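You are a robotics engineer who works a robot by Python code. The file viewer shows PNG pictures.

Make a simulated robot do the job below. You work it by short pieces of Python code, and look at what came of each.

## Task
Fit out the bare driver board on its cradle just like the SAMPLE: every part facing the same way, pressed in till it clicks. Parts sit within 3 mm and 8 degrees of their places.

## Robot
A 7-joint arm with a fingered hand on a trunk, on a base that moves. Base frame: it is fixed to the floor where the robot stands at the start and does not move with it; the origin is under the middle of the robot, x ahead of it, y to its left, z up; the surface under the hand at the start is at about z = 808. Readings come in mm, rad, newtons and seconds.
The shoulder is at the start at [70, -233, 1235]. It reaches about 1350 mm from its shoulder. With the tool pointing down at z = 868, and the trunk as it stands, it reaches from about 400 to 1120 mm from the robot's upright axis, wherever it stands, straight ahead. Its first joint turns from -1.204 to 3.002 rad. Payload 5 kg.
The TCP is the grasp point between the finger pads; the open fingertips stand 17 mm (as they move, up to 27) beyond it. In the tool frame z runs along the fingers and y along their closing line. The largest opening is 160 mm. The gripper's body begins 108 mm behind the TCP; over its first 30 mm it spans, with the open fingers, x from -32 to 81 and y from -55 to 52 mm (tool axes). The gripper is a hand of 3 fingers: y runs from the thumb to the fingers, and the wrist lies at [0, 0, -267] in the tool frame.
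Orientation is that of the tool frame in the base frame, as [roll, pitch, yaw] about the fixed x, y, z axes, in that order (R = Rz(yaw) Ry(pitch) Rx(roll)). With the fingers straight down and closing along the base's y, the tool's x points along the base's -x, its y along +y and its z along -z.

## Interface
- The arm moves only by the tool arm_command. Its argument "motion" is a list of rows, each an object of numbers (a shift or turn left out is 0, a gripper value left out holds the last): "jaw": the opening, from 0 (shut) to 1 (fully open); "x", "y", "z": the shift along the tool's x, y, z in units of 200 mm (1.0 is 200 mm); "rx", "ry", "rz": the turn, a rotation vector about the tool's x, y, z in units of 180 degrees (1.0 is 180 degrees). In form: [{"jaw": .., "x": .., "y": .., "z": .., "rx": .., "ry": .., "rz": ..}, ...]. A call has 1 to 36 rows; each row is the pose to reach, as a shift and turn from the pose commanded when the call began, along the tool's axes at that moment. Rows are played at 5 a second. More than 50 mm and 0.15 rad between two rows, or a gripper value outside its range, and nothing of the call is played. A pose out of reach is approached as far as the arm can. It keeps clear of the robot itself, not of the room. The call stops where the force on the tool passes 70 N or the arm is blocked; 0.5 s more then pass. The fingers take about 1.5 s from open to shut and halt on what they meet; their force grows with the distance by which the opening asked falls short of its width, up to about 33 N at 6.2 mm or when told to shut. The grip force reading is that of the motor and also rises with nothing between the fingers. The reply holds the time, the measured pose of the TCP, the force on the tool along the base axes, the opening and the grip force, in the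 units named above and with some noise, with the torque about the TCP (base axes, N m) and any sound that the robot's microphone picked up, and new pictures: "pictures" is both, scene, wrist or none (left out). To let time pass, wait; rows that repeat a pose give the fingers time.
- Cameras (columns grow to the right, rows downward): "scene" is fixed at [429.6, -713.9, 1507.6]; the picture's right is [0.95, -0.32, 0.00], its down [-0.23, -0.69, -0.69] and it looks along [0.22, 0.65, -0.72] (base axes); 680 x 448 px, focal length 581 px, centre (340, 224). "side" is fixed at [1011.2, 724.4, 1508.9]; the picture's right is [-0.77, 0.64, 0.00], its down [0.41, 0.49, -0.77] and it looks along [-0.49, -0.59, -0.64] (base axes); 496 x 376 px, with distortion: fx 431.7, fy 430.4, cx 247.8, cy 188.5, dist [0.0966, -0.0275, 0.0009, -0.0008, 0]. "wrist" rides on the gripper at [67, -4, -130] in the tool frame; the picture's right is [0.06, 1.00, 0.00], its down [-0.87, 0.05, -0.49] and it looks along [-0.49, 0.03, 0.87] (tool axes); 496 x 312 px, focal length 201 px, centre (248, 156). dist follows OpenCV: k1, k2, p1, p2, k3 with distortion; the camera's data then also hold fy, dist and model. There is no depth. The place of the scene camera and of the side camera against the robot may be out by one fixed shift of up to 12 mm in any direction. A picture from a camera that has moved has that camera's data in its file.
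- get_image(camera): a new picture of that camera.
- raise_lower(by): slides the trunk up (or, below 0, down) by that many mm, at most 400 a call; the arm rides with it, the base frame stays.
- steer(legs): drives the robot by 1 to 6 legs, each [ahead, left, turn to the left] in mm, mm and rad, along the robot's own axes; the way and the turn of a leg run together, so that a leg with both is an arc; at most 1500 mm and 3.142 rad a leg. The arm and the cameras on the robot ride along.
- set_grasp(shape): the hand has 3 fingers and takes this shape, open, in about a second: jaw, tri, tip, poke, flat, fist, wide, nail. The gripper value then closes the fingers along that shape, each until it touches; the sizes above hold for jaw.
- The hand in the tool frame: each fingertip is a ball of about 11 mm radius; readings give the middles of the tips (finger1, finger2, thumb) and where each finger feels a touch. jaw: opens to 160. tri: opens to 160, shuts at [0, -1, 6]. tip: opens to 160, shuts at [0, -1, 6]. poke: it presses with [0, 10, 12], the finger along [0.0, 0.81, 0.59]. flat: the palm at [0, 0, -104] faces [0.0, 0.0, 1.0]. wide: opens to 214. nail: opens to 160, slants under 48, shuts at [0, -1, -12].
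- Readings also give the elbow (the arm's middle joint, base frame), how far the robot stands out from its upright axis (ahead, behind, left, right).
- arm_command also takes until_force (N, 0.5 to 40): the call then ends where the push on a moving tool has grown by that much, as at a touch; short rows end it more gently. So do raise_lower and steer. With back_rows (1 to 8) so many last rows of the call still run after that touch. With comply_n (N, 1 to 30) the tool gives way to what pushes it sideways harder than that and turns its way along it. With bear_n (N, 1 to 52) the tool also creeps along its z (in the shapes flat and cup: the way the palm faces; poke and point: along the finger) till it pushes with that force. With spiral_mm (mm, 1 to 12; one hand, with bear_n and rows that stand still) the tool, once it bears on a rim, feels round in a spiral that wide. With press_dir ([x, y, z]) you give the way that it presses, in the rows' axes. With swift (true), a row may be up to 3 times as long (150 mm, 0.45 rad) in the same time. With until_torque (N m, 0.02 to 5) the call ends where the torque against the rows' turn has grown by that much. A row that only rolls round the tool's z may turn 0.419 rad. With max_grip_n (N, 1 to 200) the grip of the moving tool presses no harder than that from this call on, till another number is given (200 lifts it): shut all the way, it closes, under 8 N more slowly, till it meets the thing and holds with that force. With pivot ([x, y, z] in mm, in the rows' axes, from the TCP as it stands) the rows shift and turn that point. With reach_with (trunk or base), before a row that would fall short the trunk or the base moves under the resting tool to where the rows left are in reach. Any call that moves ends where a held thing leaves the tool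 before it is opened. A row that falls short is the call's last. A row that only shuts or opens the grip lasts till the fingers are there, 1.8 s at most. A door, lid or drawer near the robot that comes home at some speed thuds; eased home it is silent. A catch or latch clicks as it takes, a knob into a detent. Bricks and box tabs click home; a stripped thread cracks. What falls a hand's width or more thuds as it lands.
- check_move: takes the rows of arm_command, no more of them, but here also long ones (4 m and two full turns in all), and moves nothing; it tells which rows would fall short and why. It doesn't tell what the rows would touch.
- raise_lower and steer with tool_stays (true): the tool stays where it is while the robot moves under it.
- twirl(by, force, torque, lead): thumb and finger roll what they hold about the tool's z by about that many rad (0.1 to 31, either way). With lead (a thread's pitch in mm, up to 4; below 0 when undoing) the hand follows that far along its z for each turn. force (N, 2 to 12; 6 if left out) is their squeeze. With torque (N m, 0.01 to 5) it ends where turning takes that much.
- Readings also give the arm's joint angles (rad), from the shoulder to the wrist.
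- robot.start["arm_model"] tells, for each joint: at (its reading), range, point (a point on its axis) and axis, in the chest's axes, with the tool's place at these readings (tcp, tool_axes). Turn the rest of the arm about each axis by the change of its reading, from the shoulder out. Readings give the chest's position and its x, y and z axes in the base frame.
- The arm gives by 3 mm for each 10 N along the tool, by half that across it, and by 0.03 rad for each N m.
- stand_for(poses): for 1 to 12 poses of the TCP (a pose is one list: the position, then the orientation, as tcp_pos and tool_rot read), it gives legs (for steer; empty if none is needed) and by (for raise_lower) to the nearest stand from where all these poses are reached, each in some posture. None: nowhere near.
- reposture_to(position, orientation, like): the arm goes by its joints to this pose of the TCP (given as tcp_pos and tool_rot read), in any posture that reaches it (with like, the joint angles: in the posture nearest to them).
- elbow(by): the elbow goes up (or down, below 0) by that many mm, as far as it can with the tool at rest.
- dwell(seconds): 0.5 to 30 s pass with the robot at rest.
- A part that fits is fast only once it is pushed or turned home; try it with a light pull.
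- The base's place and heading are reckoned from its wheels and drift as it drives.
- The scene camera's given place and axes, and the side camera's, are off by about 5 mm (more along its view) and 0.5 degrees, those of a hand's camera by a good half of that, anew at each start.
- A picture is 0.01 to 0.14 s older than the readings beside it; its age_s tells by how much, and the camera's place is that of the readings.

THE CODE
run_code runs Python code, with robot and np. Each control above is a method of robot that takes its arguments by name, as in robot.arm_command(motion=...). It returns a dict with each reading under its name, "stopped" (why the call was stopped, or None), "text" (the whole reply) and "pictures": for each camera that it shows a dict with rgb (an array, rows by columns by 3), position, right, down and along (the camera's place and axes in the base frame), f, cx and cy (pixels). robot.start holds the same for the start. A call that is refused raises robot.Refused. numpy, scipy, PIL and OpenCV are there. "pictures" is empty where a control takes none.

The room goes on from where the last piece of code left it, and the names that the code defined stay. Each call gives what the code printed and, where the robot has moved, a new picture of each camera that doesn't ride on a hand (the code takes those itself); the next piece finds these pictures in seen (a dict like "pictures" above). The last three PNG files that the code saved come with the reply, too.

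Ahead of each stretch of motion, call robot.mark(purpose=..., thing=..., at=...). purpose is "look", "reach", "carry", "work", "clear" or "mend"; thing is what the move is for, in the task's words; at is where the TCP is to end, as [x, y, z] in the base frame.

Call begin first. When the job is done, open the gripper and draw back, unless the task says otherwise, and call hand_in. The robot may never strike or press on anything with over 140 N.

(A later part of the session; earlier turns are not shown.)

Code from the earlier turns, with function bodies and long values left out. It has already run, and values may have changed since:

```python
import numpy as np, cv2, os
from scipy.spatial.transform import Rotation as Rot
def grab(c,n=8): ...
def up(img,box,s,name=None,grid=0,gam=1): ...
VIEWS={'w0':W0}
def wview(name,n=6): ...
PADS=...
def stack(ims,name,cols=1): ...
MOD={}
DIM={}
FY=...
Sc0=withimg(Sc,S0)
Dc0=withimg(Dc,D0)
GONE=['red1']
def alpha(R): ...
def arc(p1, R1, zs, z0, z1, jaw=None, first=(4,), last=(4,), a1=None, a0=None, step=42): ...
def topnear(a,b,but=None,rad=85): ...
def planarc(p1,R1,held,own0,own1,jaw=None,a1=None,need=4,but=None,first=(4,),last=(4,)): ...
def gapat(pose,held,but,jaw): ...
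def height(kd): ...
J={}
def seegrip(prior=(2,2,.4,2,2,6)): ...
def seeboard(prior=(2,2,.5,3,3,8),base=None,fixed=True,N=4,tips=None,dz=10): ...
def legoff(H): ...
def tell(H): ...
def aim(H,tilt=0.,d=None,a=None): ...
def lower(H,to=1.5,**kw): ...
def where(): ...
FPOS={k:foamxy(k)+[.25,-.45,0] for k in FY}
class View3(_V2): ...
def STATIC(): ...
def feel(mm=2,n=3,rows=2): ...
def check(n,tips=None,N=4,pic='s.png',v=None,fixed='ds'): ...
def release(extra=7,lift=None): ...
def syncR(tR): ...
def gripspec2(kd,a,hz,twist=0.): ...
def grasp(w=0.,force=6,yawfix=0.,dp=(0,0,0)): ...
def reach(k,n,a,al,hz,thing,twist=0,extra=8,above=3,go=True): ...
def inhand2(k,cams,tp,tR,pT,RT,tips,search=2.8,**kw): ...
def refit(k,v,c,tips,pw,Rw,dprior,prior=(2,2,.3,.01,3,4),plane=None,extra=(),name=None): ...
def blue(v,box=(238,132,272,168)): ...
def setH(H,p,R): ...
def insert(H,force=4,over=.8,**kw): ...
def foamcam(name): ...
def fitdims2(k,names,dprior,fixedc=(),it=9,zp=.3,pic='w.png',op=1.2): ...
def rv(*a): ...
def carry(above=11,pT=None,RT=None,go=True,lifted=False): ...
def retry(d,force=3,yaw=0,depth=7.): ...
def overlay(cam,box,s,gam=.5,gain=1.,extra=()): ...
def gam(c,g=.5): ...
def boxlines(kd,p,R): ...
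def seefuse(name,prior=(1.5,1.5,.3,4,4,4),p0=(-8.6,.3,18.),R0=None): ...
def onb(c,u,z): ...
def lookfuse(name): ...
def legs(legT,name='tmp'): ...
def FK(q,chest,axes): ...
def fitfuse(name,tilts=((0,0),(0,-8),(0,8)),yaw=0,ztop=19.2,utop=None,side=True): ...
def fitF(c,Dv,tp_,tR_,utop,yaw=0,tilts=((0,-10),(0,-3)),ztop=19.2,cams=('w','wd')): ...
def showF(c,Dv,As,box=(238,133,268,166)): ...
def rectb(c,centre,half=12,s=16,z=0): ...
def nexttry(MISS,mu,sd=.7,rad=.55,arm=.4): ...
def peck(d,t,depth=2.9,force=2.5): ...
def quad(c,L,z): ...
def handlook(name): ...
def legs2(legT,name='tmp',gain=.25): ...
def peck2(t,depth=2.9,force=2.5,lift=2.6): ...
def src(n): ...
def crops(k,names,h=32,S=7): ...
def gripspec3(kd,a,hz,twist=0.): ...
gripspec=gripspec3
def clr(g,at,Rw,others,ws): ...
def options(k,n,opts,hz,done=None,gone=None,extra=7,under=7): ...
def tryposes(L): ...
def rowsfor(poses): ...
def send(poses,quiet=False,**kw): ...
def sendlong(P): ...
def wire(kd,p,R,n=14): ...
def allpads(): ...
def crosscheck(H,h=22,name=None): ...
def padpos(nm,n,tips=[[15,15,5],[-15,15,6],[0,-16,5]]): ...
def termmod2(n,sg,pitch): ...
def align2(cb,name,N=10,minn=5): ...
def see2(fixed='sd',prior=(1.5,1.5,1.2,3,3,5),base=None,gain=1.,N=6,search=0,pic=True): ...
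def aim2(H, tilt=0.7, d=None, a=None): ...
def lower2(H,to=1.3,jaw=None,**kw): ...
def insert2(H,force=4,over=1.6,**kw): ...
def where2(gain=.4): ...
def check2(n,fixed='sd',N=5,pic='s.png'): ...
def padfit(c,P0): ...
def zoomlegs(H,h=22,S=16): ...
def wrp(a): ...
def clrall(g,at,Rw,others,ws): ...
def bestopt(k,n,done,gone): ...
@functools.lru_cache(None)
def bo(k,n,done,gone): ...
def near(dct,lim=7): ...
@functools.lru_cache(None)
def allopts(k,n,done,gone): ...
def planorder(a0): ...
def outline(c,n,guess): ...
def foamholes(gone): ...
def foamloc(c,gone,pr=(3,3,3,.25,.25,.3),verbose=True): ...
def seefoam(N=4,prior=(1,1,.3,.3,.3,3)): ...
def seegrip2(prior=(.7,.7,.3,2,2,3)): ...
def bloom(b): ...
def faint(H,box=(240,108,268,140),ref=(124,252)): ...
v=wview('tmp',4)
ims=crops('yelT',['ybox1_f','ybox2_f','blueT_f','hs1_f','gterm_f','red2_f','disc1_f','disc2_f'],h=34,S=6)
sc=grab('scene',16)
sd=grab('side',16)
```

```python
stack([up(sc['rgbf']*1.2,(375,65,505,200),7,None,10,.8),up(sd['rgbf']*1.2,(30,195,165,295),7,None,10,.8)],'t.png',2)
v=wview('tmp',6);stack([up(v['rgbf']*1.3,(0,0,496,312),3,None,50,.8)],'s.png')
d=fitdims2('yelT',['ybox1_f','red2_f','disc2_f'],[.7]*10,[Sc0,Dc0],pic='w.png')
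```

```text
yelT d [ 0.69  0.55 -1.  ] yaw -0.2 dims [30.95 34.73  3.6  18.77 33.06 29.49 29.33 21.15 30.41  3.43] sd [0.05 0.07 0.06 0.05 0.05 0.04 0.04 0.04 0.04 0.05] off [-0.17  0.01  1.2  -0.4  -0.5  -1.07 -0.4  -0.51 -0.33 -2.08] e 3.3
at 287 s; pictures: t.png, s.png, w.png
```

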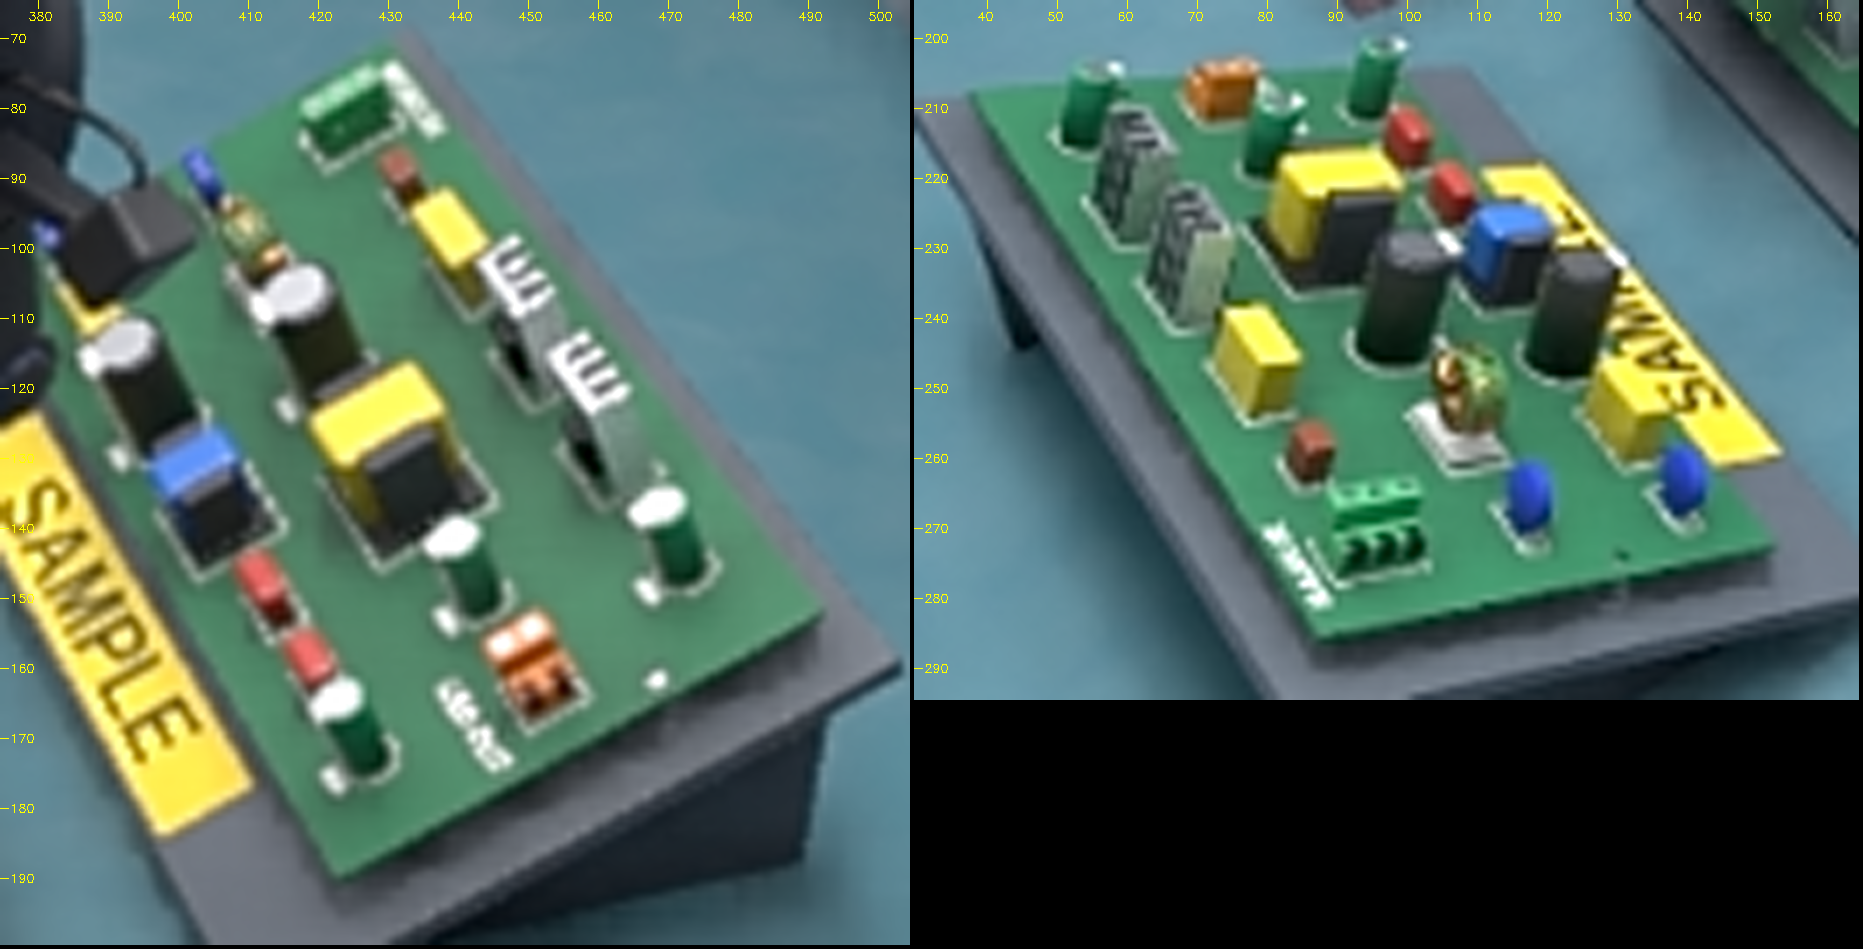

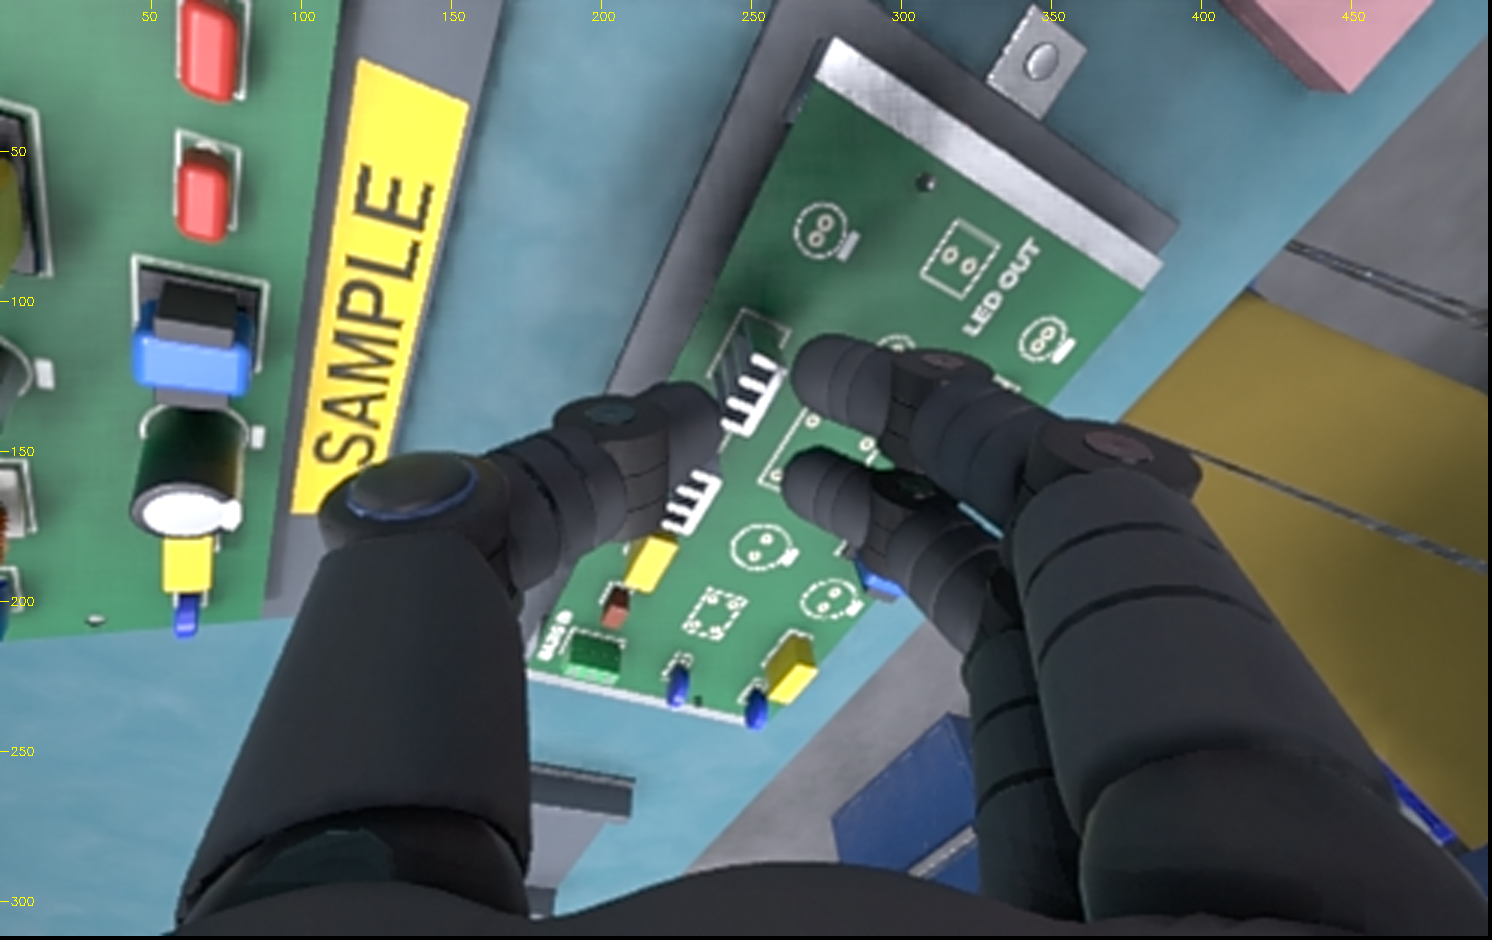

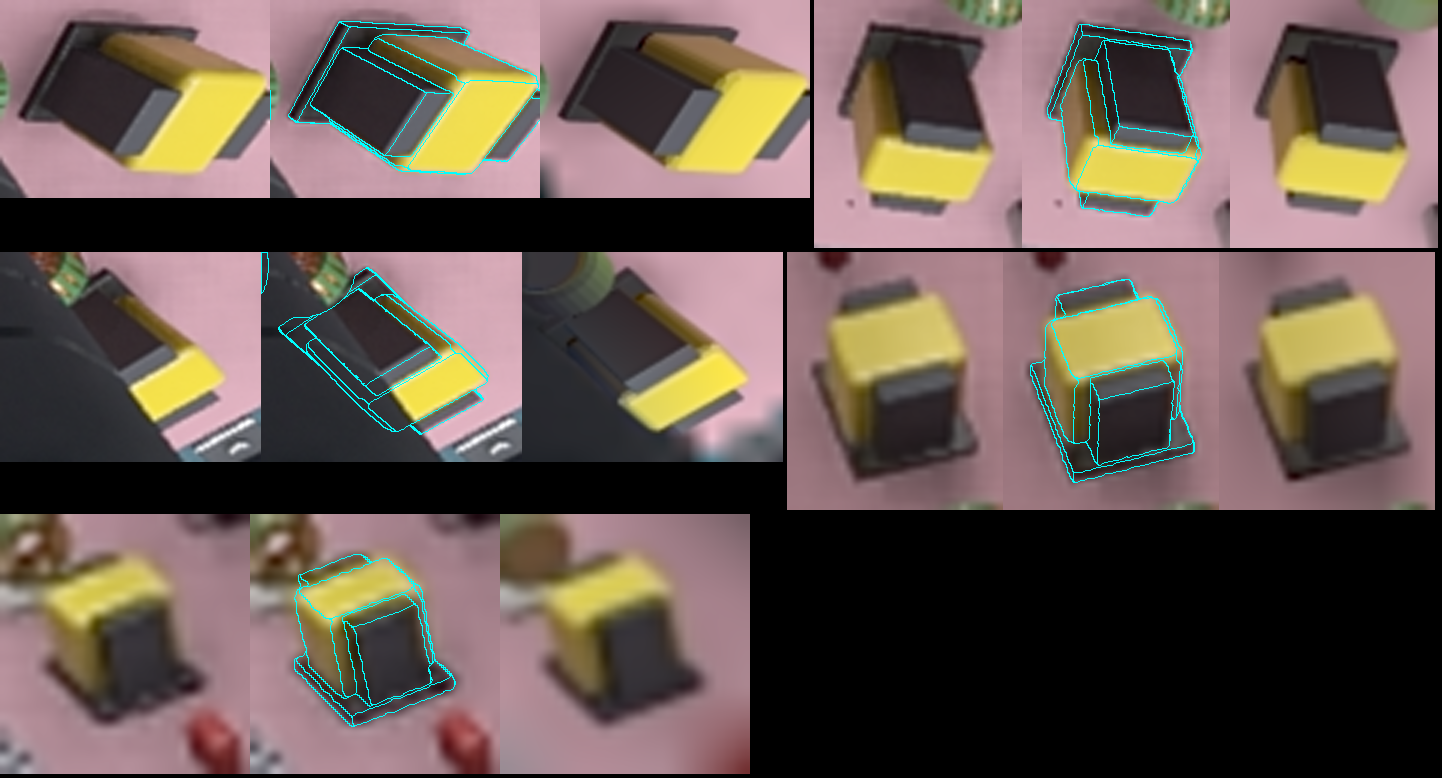

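```python
DIM['yelT']=d
options('yelT','yelT',[(90,90,0)],30.5,extra=7);options('yelT','yelT',[(90,90,0)],37.5,extra=7)
Hf=reach('yelT','yelT',90,90,30.5,'yellow transformer',extra=7,above=7)
```

```text
yelT yelT a 90 al 90 tw 0 w 31.5 board {'blueT': 7.4} foam {'toroid': 2.2}
yelT yelT a 90 al 90 tw 0 w 30.9 board {} foam {'toroid': 5.6}
grip [ 0.    0.78 30.5 ] w 31.5 tcp [ 626.04 -240.67  844.5 ] alpha 90
path rows 17 top 891 gap (5.2, 'f_toroid', 16)
t 290.6 tcp [625.3, -241.8, 852.0] err [-0.74 -1.13  0.5 ] rot err deg [ 0.4  -0.14 -0.38] F [-0.2, 0.2, 0.2] T [-0.01, 0.01, -0.04] w 38.3 ff 0.0 stop None
   | joints allow a turn about the tool's z of: [1.571, -4.363]
foamloc [-0.34 -1.48 -0.72  0.09 -0.03  0.1 ] n 17 [np.str_('blueT'), np.str_('disc1'), np.str_('fuse'), np.str_('gterm'), np.str_('hs1'), np.str_('hs2'), np.str_('ybox1')] rms 0.04
foam: tool [ 626.33 -241.52  851.62] err [ 0.29 -0.85  0.12] part in tool [ 0.14  1.11 37.77] want [ 0.    0.78 30.5 ] turn [-1.03 -0.84 -0.24] e 3.2 on grid [ 0.19 -0.17 -0.14]
at 291 s; pictures: scene, side, s.png, w.png
```

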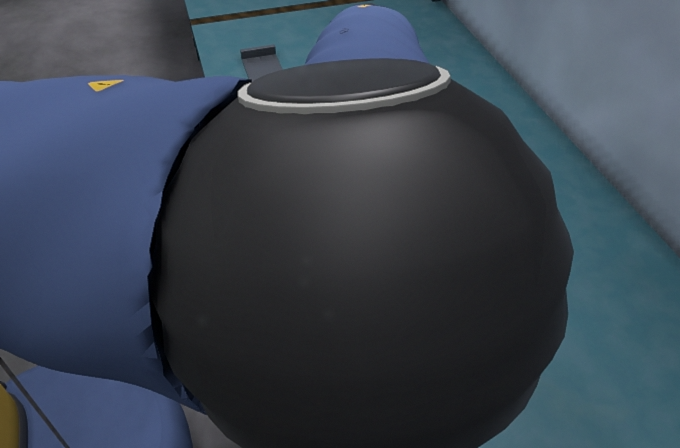

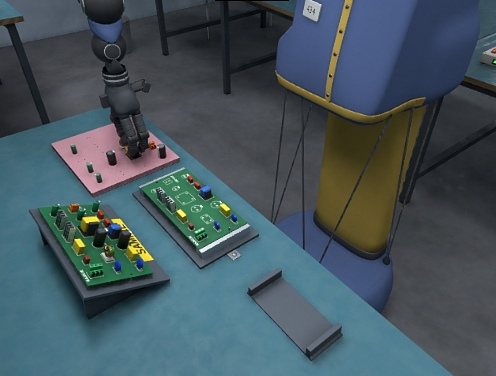

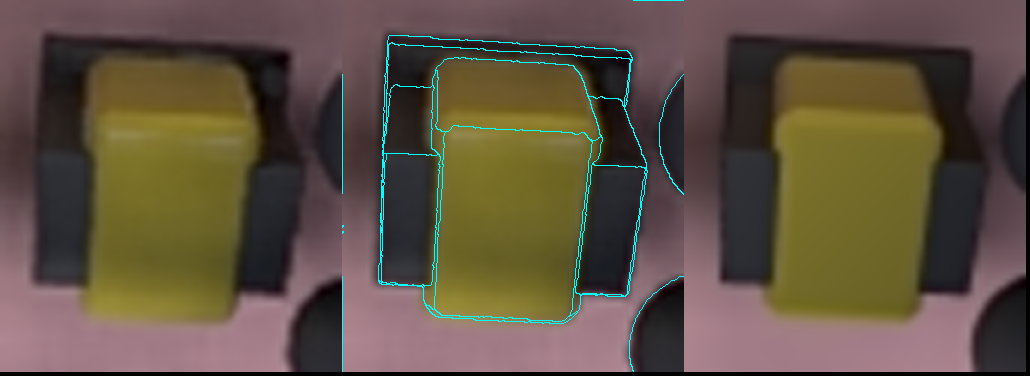

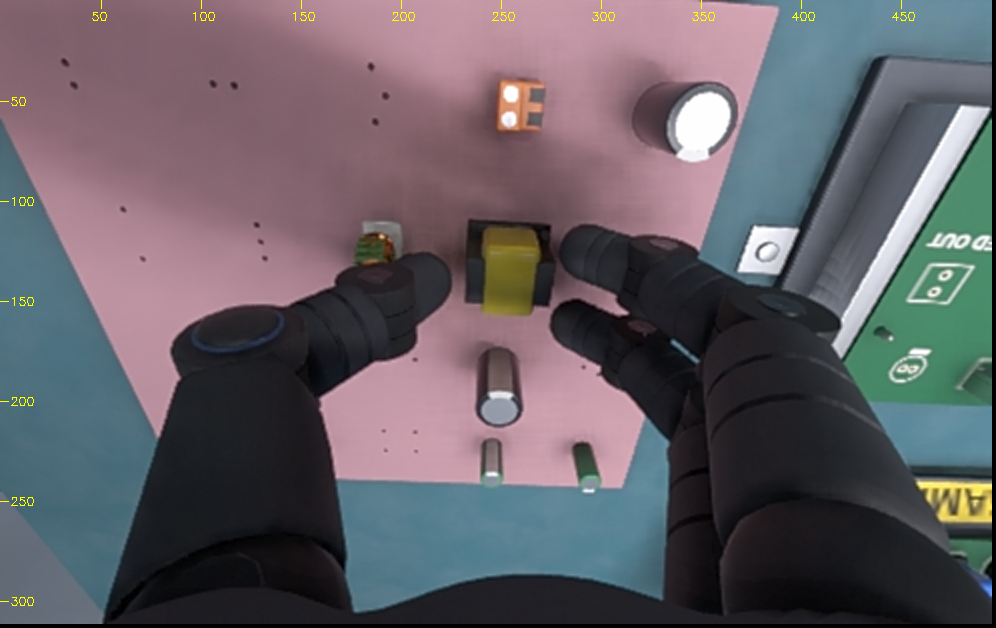

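```python
grasp(w=24,force=8);G=seegrip2()
```

```text
t 291.9 tcp [626.0, -240.6, 845.2] err [-0.17  0.58  0.85] rot err deg [ 0.39 -0.26 -0.38] F [-0.3, -0.3, -1.0] T [0.01, 0.02, 0.02] w 30.0 ff 5.5 stop None
   | mean force: [0.42, 0.08, 0.0]
   | touch: [[10.9, 18.1, 6.0], [-9.2, 17.6, 6.3], [0.1, -16.3, 5.3]]
   | joints allow a turn about the tool's z of: [1.571, -4.363]
[[13.7, 24.9, 6.4], [-15.0, 25.4, 5.1], [0.6, -26.0, 5.0]]
foamloc [-1.97 -0.6  -1.6   0.08 -0.03  0.07] n 19 [np.str_('blueT'), np.str_('disc1'), np.str_('disc2'), np.str_('fuse'), np.str_('gterm'), np.str_('hs1'), np.str_('ybox1'), np.str_('ybox2')] rms 0.08
grid says [ 1.09  0.32 29.99] [-0.48  0.06  0.13] fit [ 1.02 -0.31 29.2 ] [-1.48 -1.73  0.56] e 2.8
at 292 s; pictures: scene, side, d.png
```

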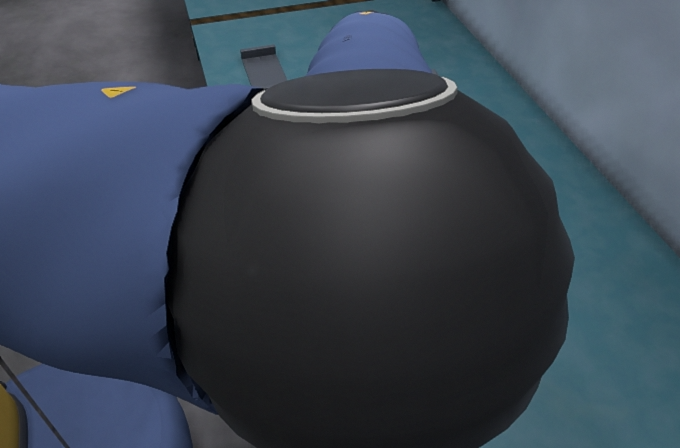

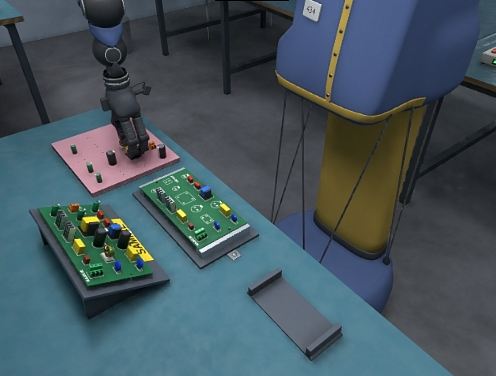

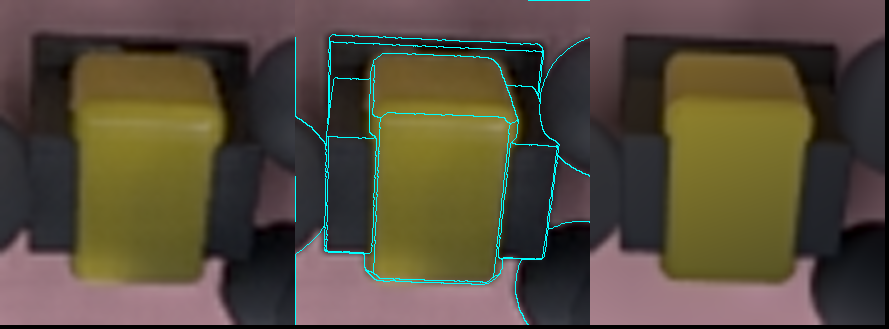

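```python
g=J['g'];pT=np.array([1.05,0,29.8]);RTc=g['RT']@Rot.from_rotvec(np.radians([-.8,-.4,.3])).as_matrix()
carry(above=10.5,pT=pT,RT=RTc)
H=see2(prior=(1.2,1.2,.6,2,2,4),search=1.4)
```

```text
path rows 14 top 909 gap (8.8, 'f_toroid', 0)
t 295.2 tcp [629.9, 23.8, 873.1] err [0.32 1.15 1.31] rot err deg [-0.12 -0.13 -0.01] F [-0.1, 0.2, -1.3] T [-0.04, -0.01, 0.04] w 29.2 ff 7.7 stop None
   | touch: [[10.0, 18.2, 6.2], [-9.0, 18.4, 6.4], [-0.4, -16.1, 4.4]]
   | joints allow a turn about the tool's z of: [1.222, -4.887]
[[13.7, 24.9, 6.4], [-14.8, 24.2, 6.4], [-0.1, -24.9, 4.7]]
2 0.02 0.04] n 9454 ncc 0.90 tool [630.5   23.25 871.07] err [ 0.92  0.6  -0.72]
scene aligned by [0.66 0.08 0.28] 5; side aligned by [ 0.36  0.04 -0.25] 2; 
part in tool [ 0.98 -0.26 29.55] [-1.64 -0.81  0.79] sd [0.04 0.03 0.08 0.17 0.13 0.1 ] e 3.6 
  LEGS off [1.04 0.35 3.52] turn [-0.71 -0.43  0.68]
at 295 s; pictures: scene, side, s.png
```

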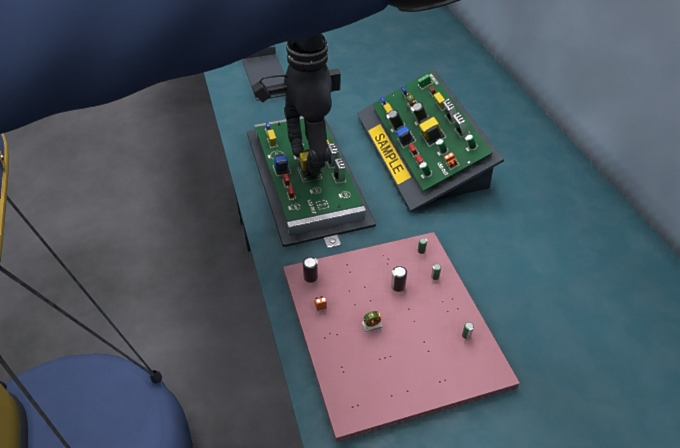

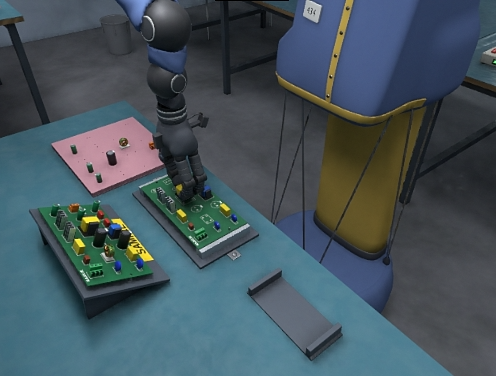

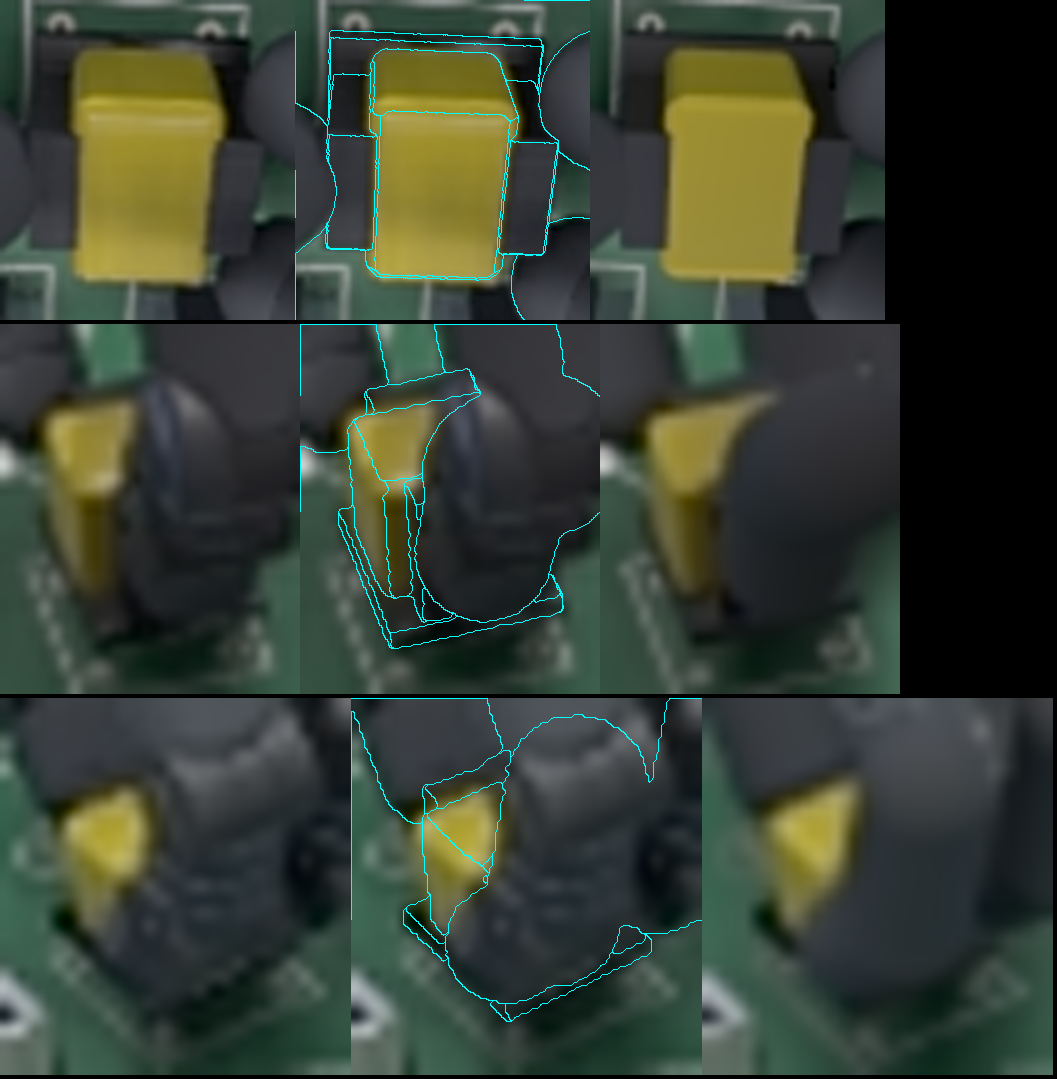

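```python
lower2(H,to=1.3,tilt=.5);H=see2(gain=.6,prior=(.7,.7,.3,1,1,2));zoomlegs(H,h=34,S=10)
```

```text
t 295.8 tcp [629.8, 21.8, 870.6] err [ 0.21 -0.89  1.76] rot err deg [ 0.03 -0.35 -0.19] F [0.1, 0.6, -1.2] T [0.0, -0.01, -0.03] w 29.2 ff 8.1 stop None
   | touch: [[9.6, 18.5, 7.0], [-8.8, 18.0, 5.6], [0.7, -16.5, 4.7]]
   | joints allow a turn about the tool's z of: [1.222, -4.887]
[[13.7, 24.9, 6.4], [-14.8, 24.2, 6.4], [-0.1, -24.9, 4.7]]
2 0.02 0.04] n 9659 ncc 0.90 tool [630.63  22.5  869.33] err [ 1.04 -0.19  0.49]
scene aligned by [0.66 0.1  0.29] 4; side aligned by [ 0.36  0.04 -0.25] 2; 
part in tool [ 0.99 -0.23 29.39] [-1.61 -0.97  0.73] sd [0.04 0.03 0.08 0.17 0.14 0.11] e 3.5 
  LEGS off [1.23 0.04 1.95] turn [-0.05 -0.64 -0.33]
at 296 s; pictures: scene, side, s.png, t.png
```

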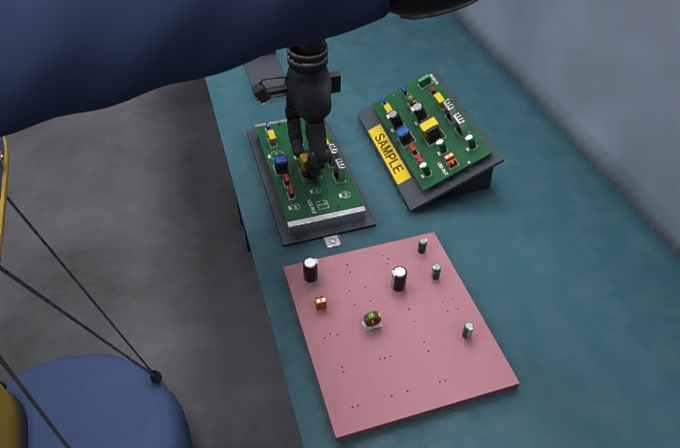

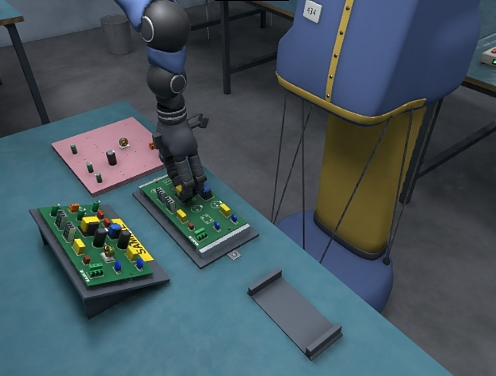

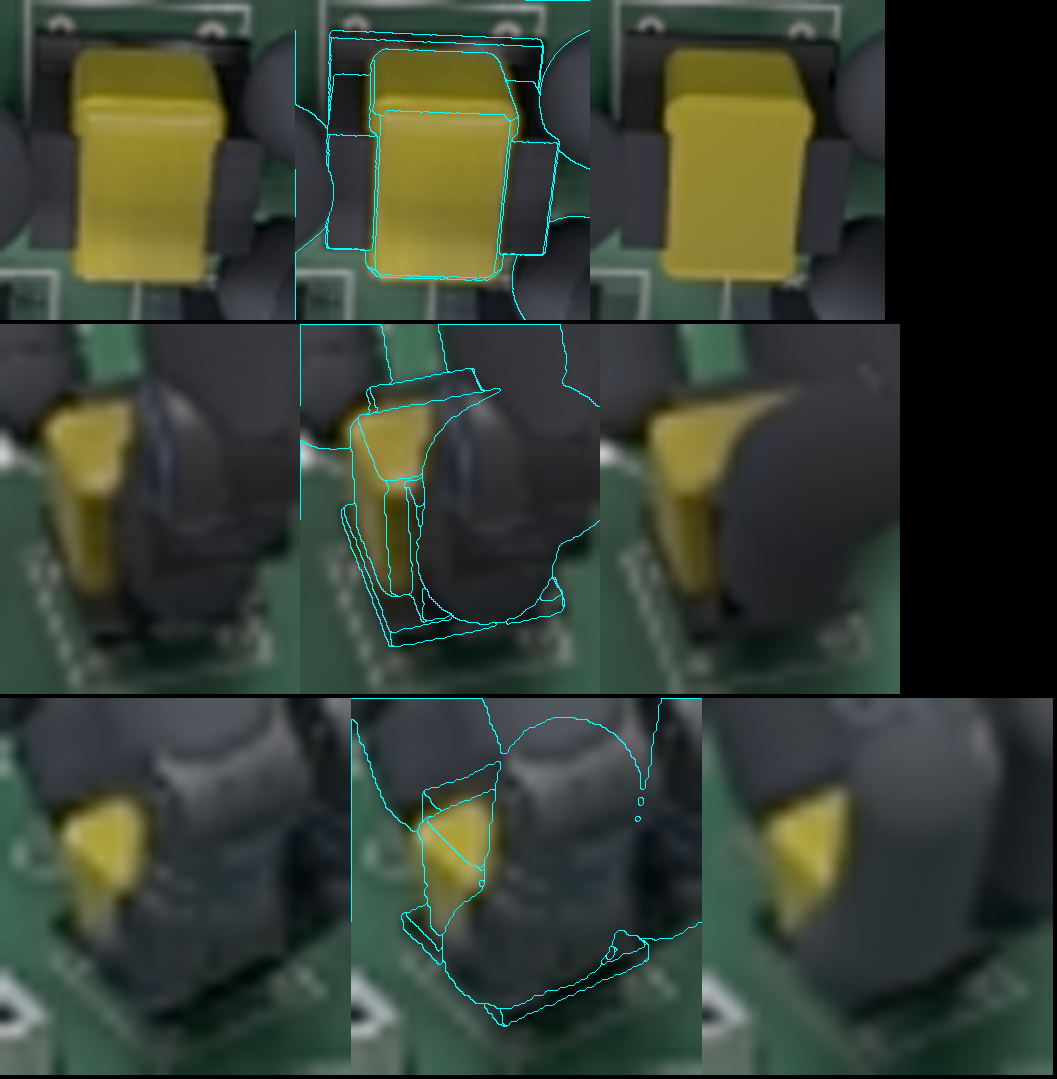

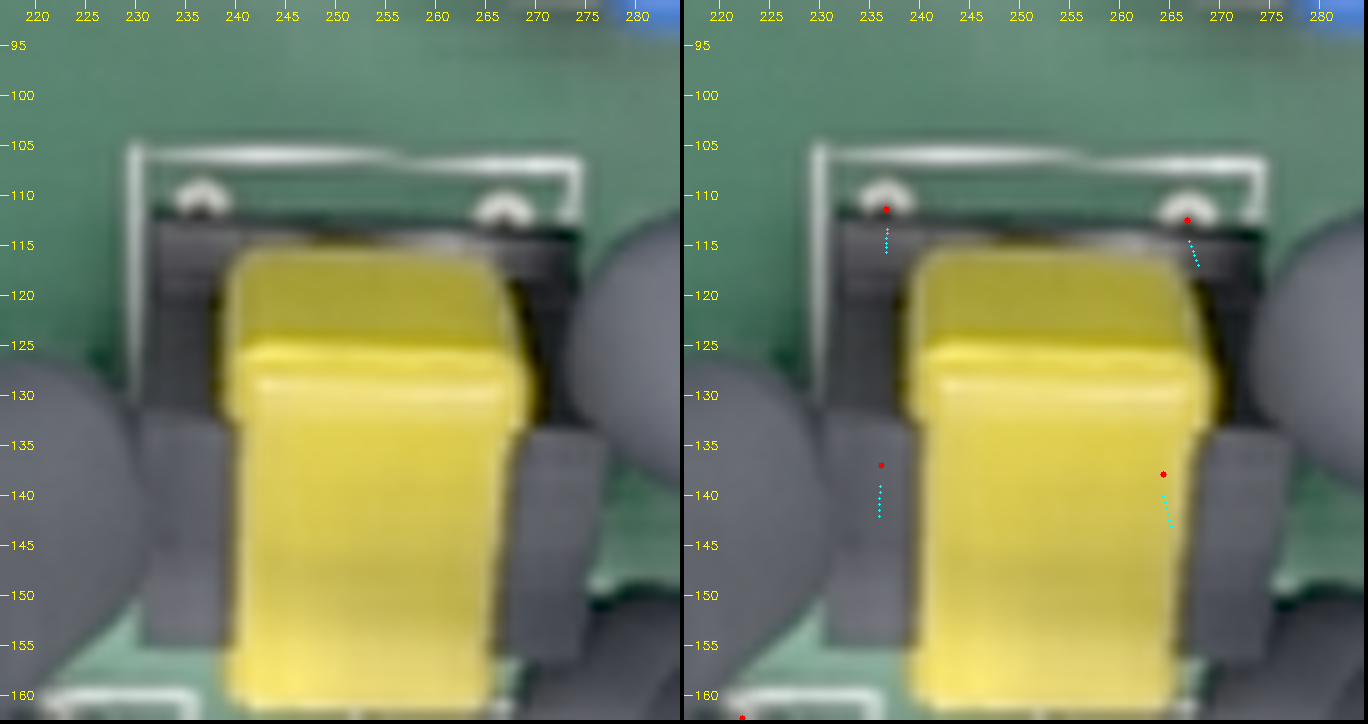

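```python
r=insert2(H,force=5,tilt=0,over=1.6); s=where2()
```

```text
t 298.4 tcp [627.4, 22.6, 862.3] err [-2.    0.1   3.02] rot err deg [ 0.03 -0.3  -0.07] F [-0.5, 0.0, 0.9] T [-0.04, 0.01, -0.03] w 29.2 ff 8.1 stop stopped in row 8: the force on the tool changed by as much as was asked; the commanded pose now lies on the row's line, as far along as the tool got
   | touch: [[10.2, 18.2, 5.1], [-9.7, 17.8, 5.4], [-0.5, -16.0, 5.2]]
   | joints allow a turn about the tool's z of: [1.222, -4.887]
   | heard: snap
   | stopped in row 8: the force on the tool changed by as much as was asked; the commanded pose now lies on the row's line, as far along as the tool got
[[13.7, 24.9, 6.4], [-14.8, 24.2, 6.4], [-0.1, -24.9, 4.7]]
tool [629.29  22.59 861.37] err [-0.12  0.09  2.1 ] seat off [-0.23  0.06  0.5 ] legs [-0.17  0.05 -6.  ]
at 298 s; pictures: scene, side
```

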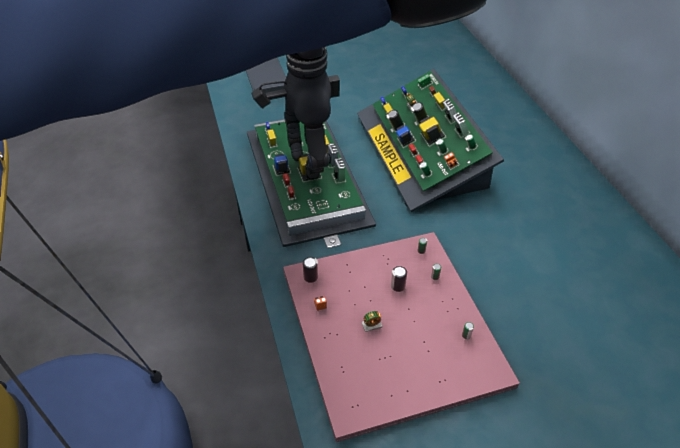

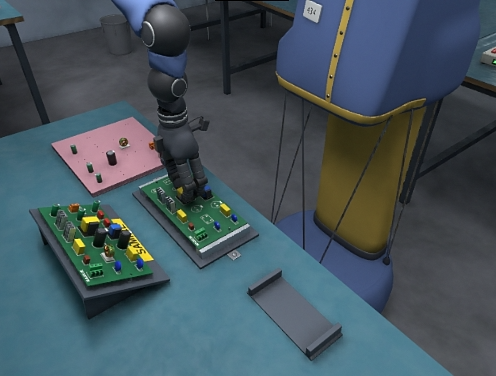

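```python
release(extra=6,lift=28); G=check2('yelT');planorder(90)
d=fitdims2('bcap1',['yelT_f','hs2_f','hs1_f'],[.4,.7,.5,.5,.2],[Sc0,Dc0],pic='w.png')
d2=fitdims2('bcap2',['yelT_f','hs2_f'],[.4,.7,.5,.5,.2],[Sc0,Dc0],pic='t.png')
```

```text
t 300.5 tcp [628.5, 22.1, 890.4] err [-0.86 -0.43  1.03] rot err deg [ 0.15 -0.41 -0.07] F [-0.1, -0.3, 0.1] T [0.02, 0.02, 0.04] w 36.2 ff 0.2 stop None
   | joints allow a turn about the tool's z of: [1.222, -4.887]
scene aligned by [ 0.86 -0.12  0.11] 4; side aligned by [ 0.52 -0.17 -0.13] 2; 
SEAT yelT [0.05 0.51 0.42] [ 1.11 -0.07  0.54] e 3.3
27.18122592902732
gcap1 gcapB [  3.8   5.3  21.  -15.  -27.   22.  -42.  138. ]
bcap2 bcapA [ 4.   4.3 14.1  0.   0.  33.   0.   0. ]
bcap1 bcapB [  2.8   3.7  16.3 135.    0.   33.  135.  -45. ]
orange orange [  4.1  17.9  41.8   0.  -27.   19.3 -27.  153. ]
gcap2 gcapA [  4.6   6.7  49.1 -15.  -27.   22.  -42.  -42. ]
toroid toroid [   3.6    4.5   99.   180.     0.    24.5 -180.   -90. ]
gcap3 gcapC [   4.3    5.9   99.   -30.   -27.    22.   -57.  -147. ]
bcap1 d [-0.18 -0.02  0.08] yaw -0.1 dims [10.67 34.47  8.08  5.    0.45] sd [0.02 0.05 0.01 0.03 0.03] off [ 0.84  0.67  3.87  0.15 -0.41  1.65  0.52 -0.71 -1.17 -0.53] e 3.3
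bcap2 d [-0.02  0.23  0.16] yaw 0.3 dims [10.61 34.35  8.14  5.2   0.67] sd [0.03 0.09 0.03 0.04 0.06] off [ 0.75  0.09  2.67 -0.14 -0.03 -0.07  0.04 -0.2 ] e 2.4
at 300 s; pictures: scene, side, s.png, w.png, t.png
```

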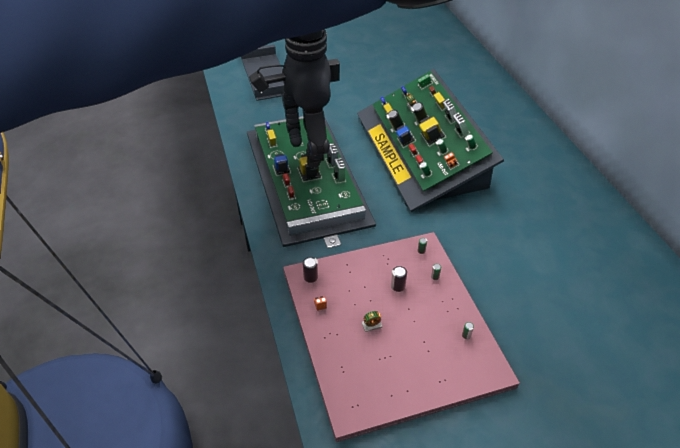

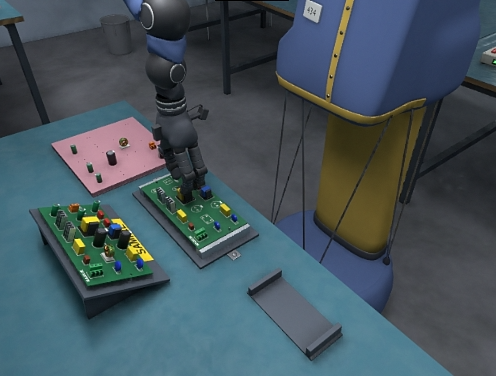

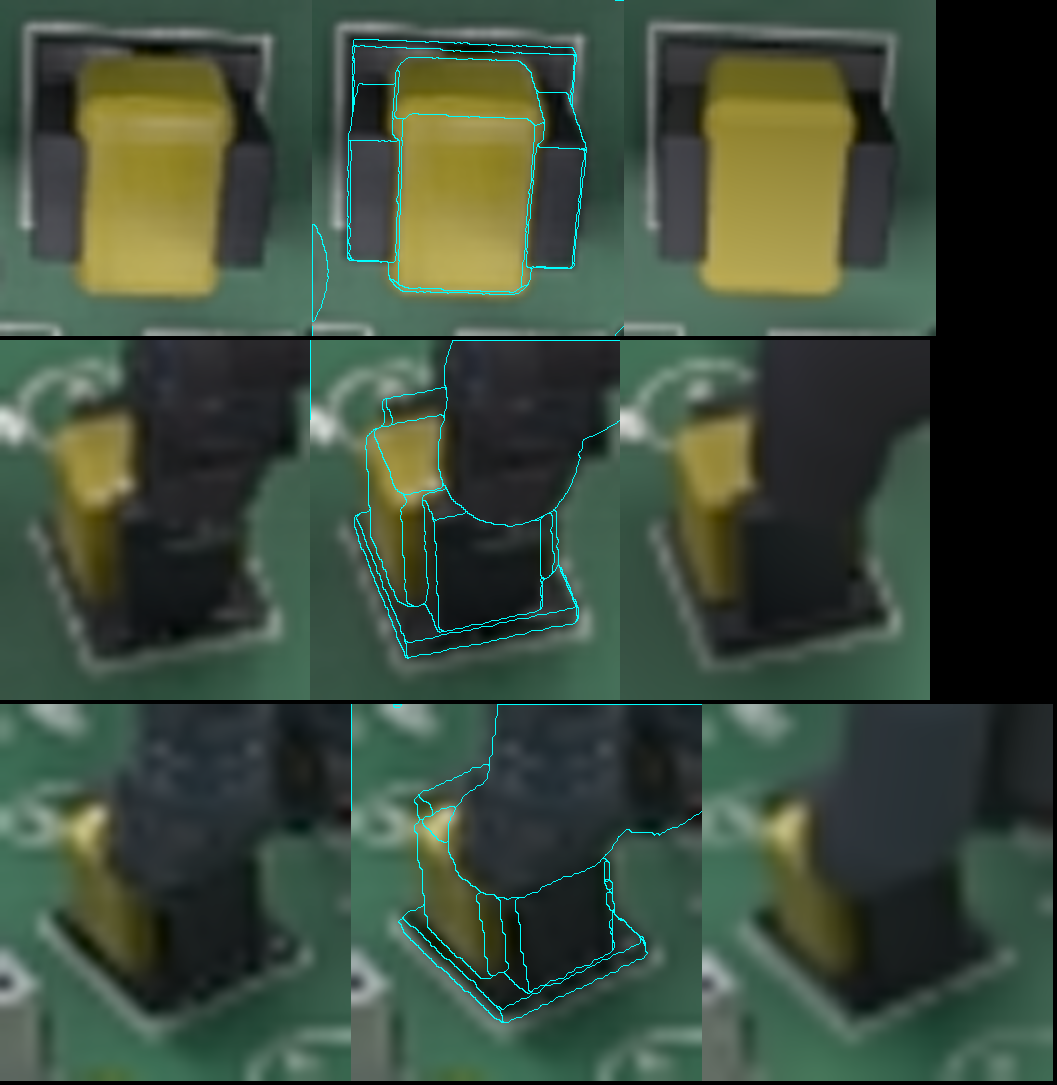

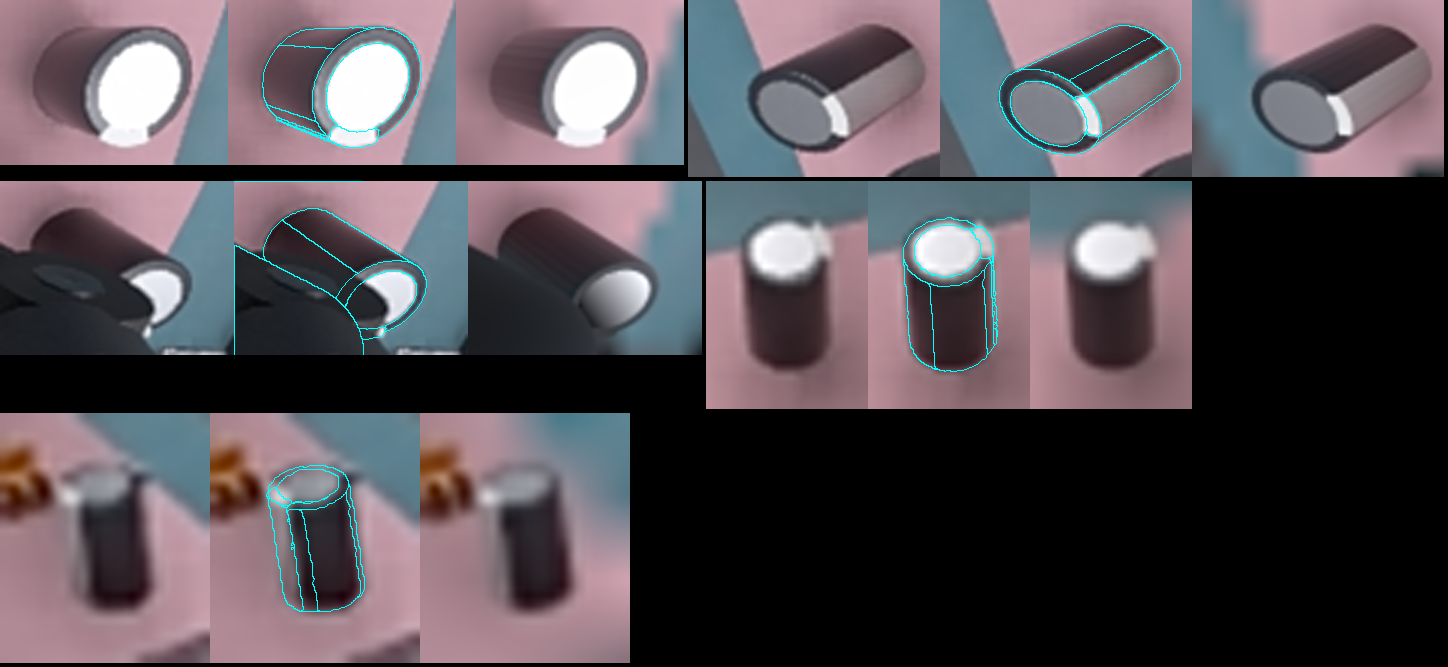

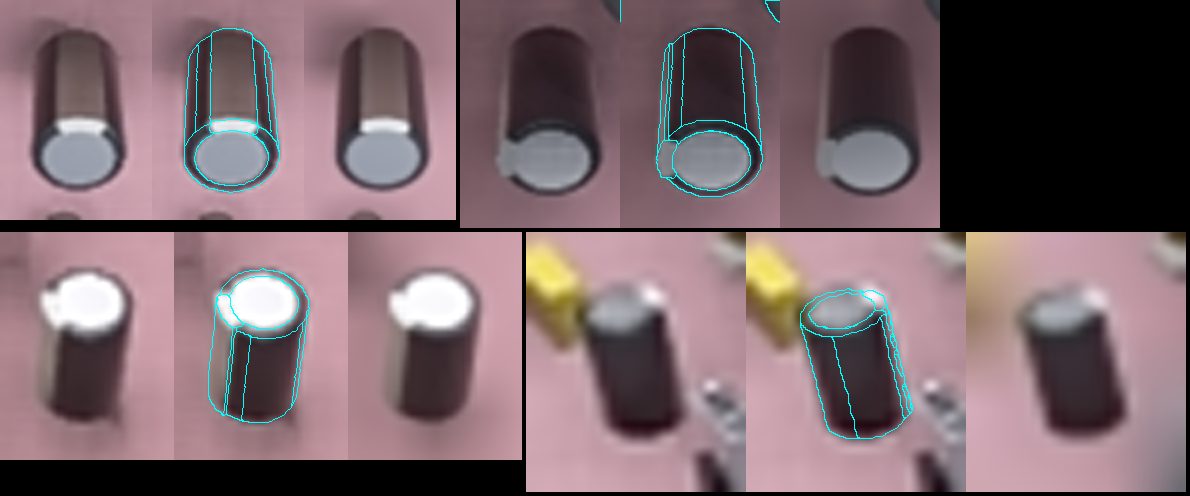

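```python
DIM['bcap']=[10.63,34.4,8.1,5.1,.55]
options('bcap2','bcapA',[(0,0,0),(15,15,0),(-15,-15,0),(30,30,0)],33,extra=7);options('bcap2','bcapA',[(0,0,0)],32,extra=7)
Hf=reach('bcap2','bcapA',0,0,33,'big black capacitor',extra=8,above=3)
```

```text
bcap2 bcapA a 0 al 0 tw 0 w 15.9 board {'blueT': 3.6, 'yboxA': 4.2} foam {}
bcap2 bcapA a 15 al 15 tw 0 w 15.9 board {'yboxA': 0.9} foam {}
bcap2 bcapA a -15 al -15 tw 0 w 15.9 board {'blueT': 0.1} foam {}
bcap2 bcapA a 30 al 30 tw 0 w 15.9 board {'yboxA': -1.1} foam {}
bcap2 bcapA a 0 al 0 tw 0 w 15.9 board {'blueT': 3.4, 'yboxA': 3.7} foam {}
grip [ 0.    2.98 33.  ] w 15.9 tcp [ 689.02 -241.48  847.  ] alpha 0
path rows 14 top 891 gap (15.3, 'f_gcap2', 13)
t 303.7 tcp [687.2, -242.0, 851.2] err [-1.82 -0.52  1.2 ] rot err deg [ 0.18 -0.42 -0.41] F [-0.5, 0.2, 0.0] T [0.0, -0.04, 0.03] w 24.1 ff 0.0 stop None
   | joints allow a turn about the tool's z of: [3.316, -2.793]
foamloc [ 0.03  0.21 -1.08 -0.13  0.15  0.2 ] n 12 [np.str_('blueT'), np.str_('hs1'), np.str_('hs2'), np.str_('ybox2')] rms 0.05
foam: tool [ 685.59 -241.31  850.6 ] err [-3.43  0.18  0.6 ] part in tool [ 0.   -0.38 36.09] want [ 0.    2.98 33.  ] turn [-0.11  0.03  0.93] e 2.3 on grid [0.03 0.06 0.52]
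at 304 s; pictures: scene, side, s.png, w.png
```

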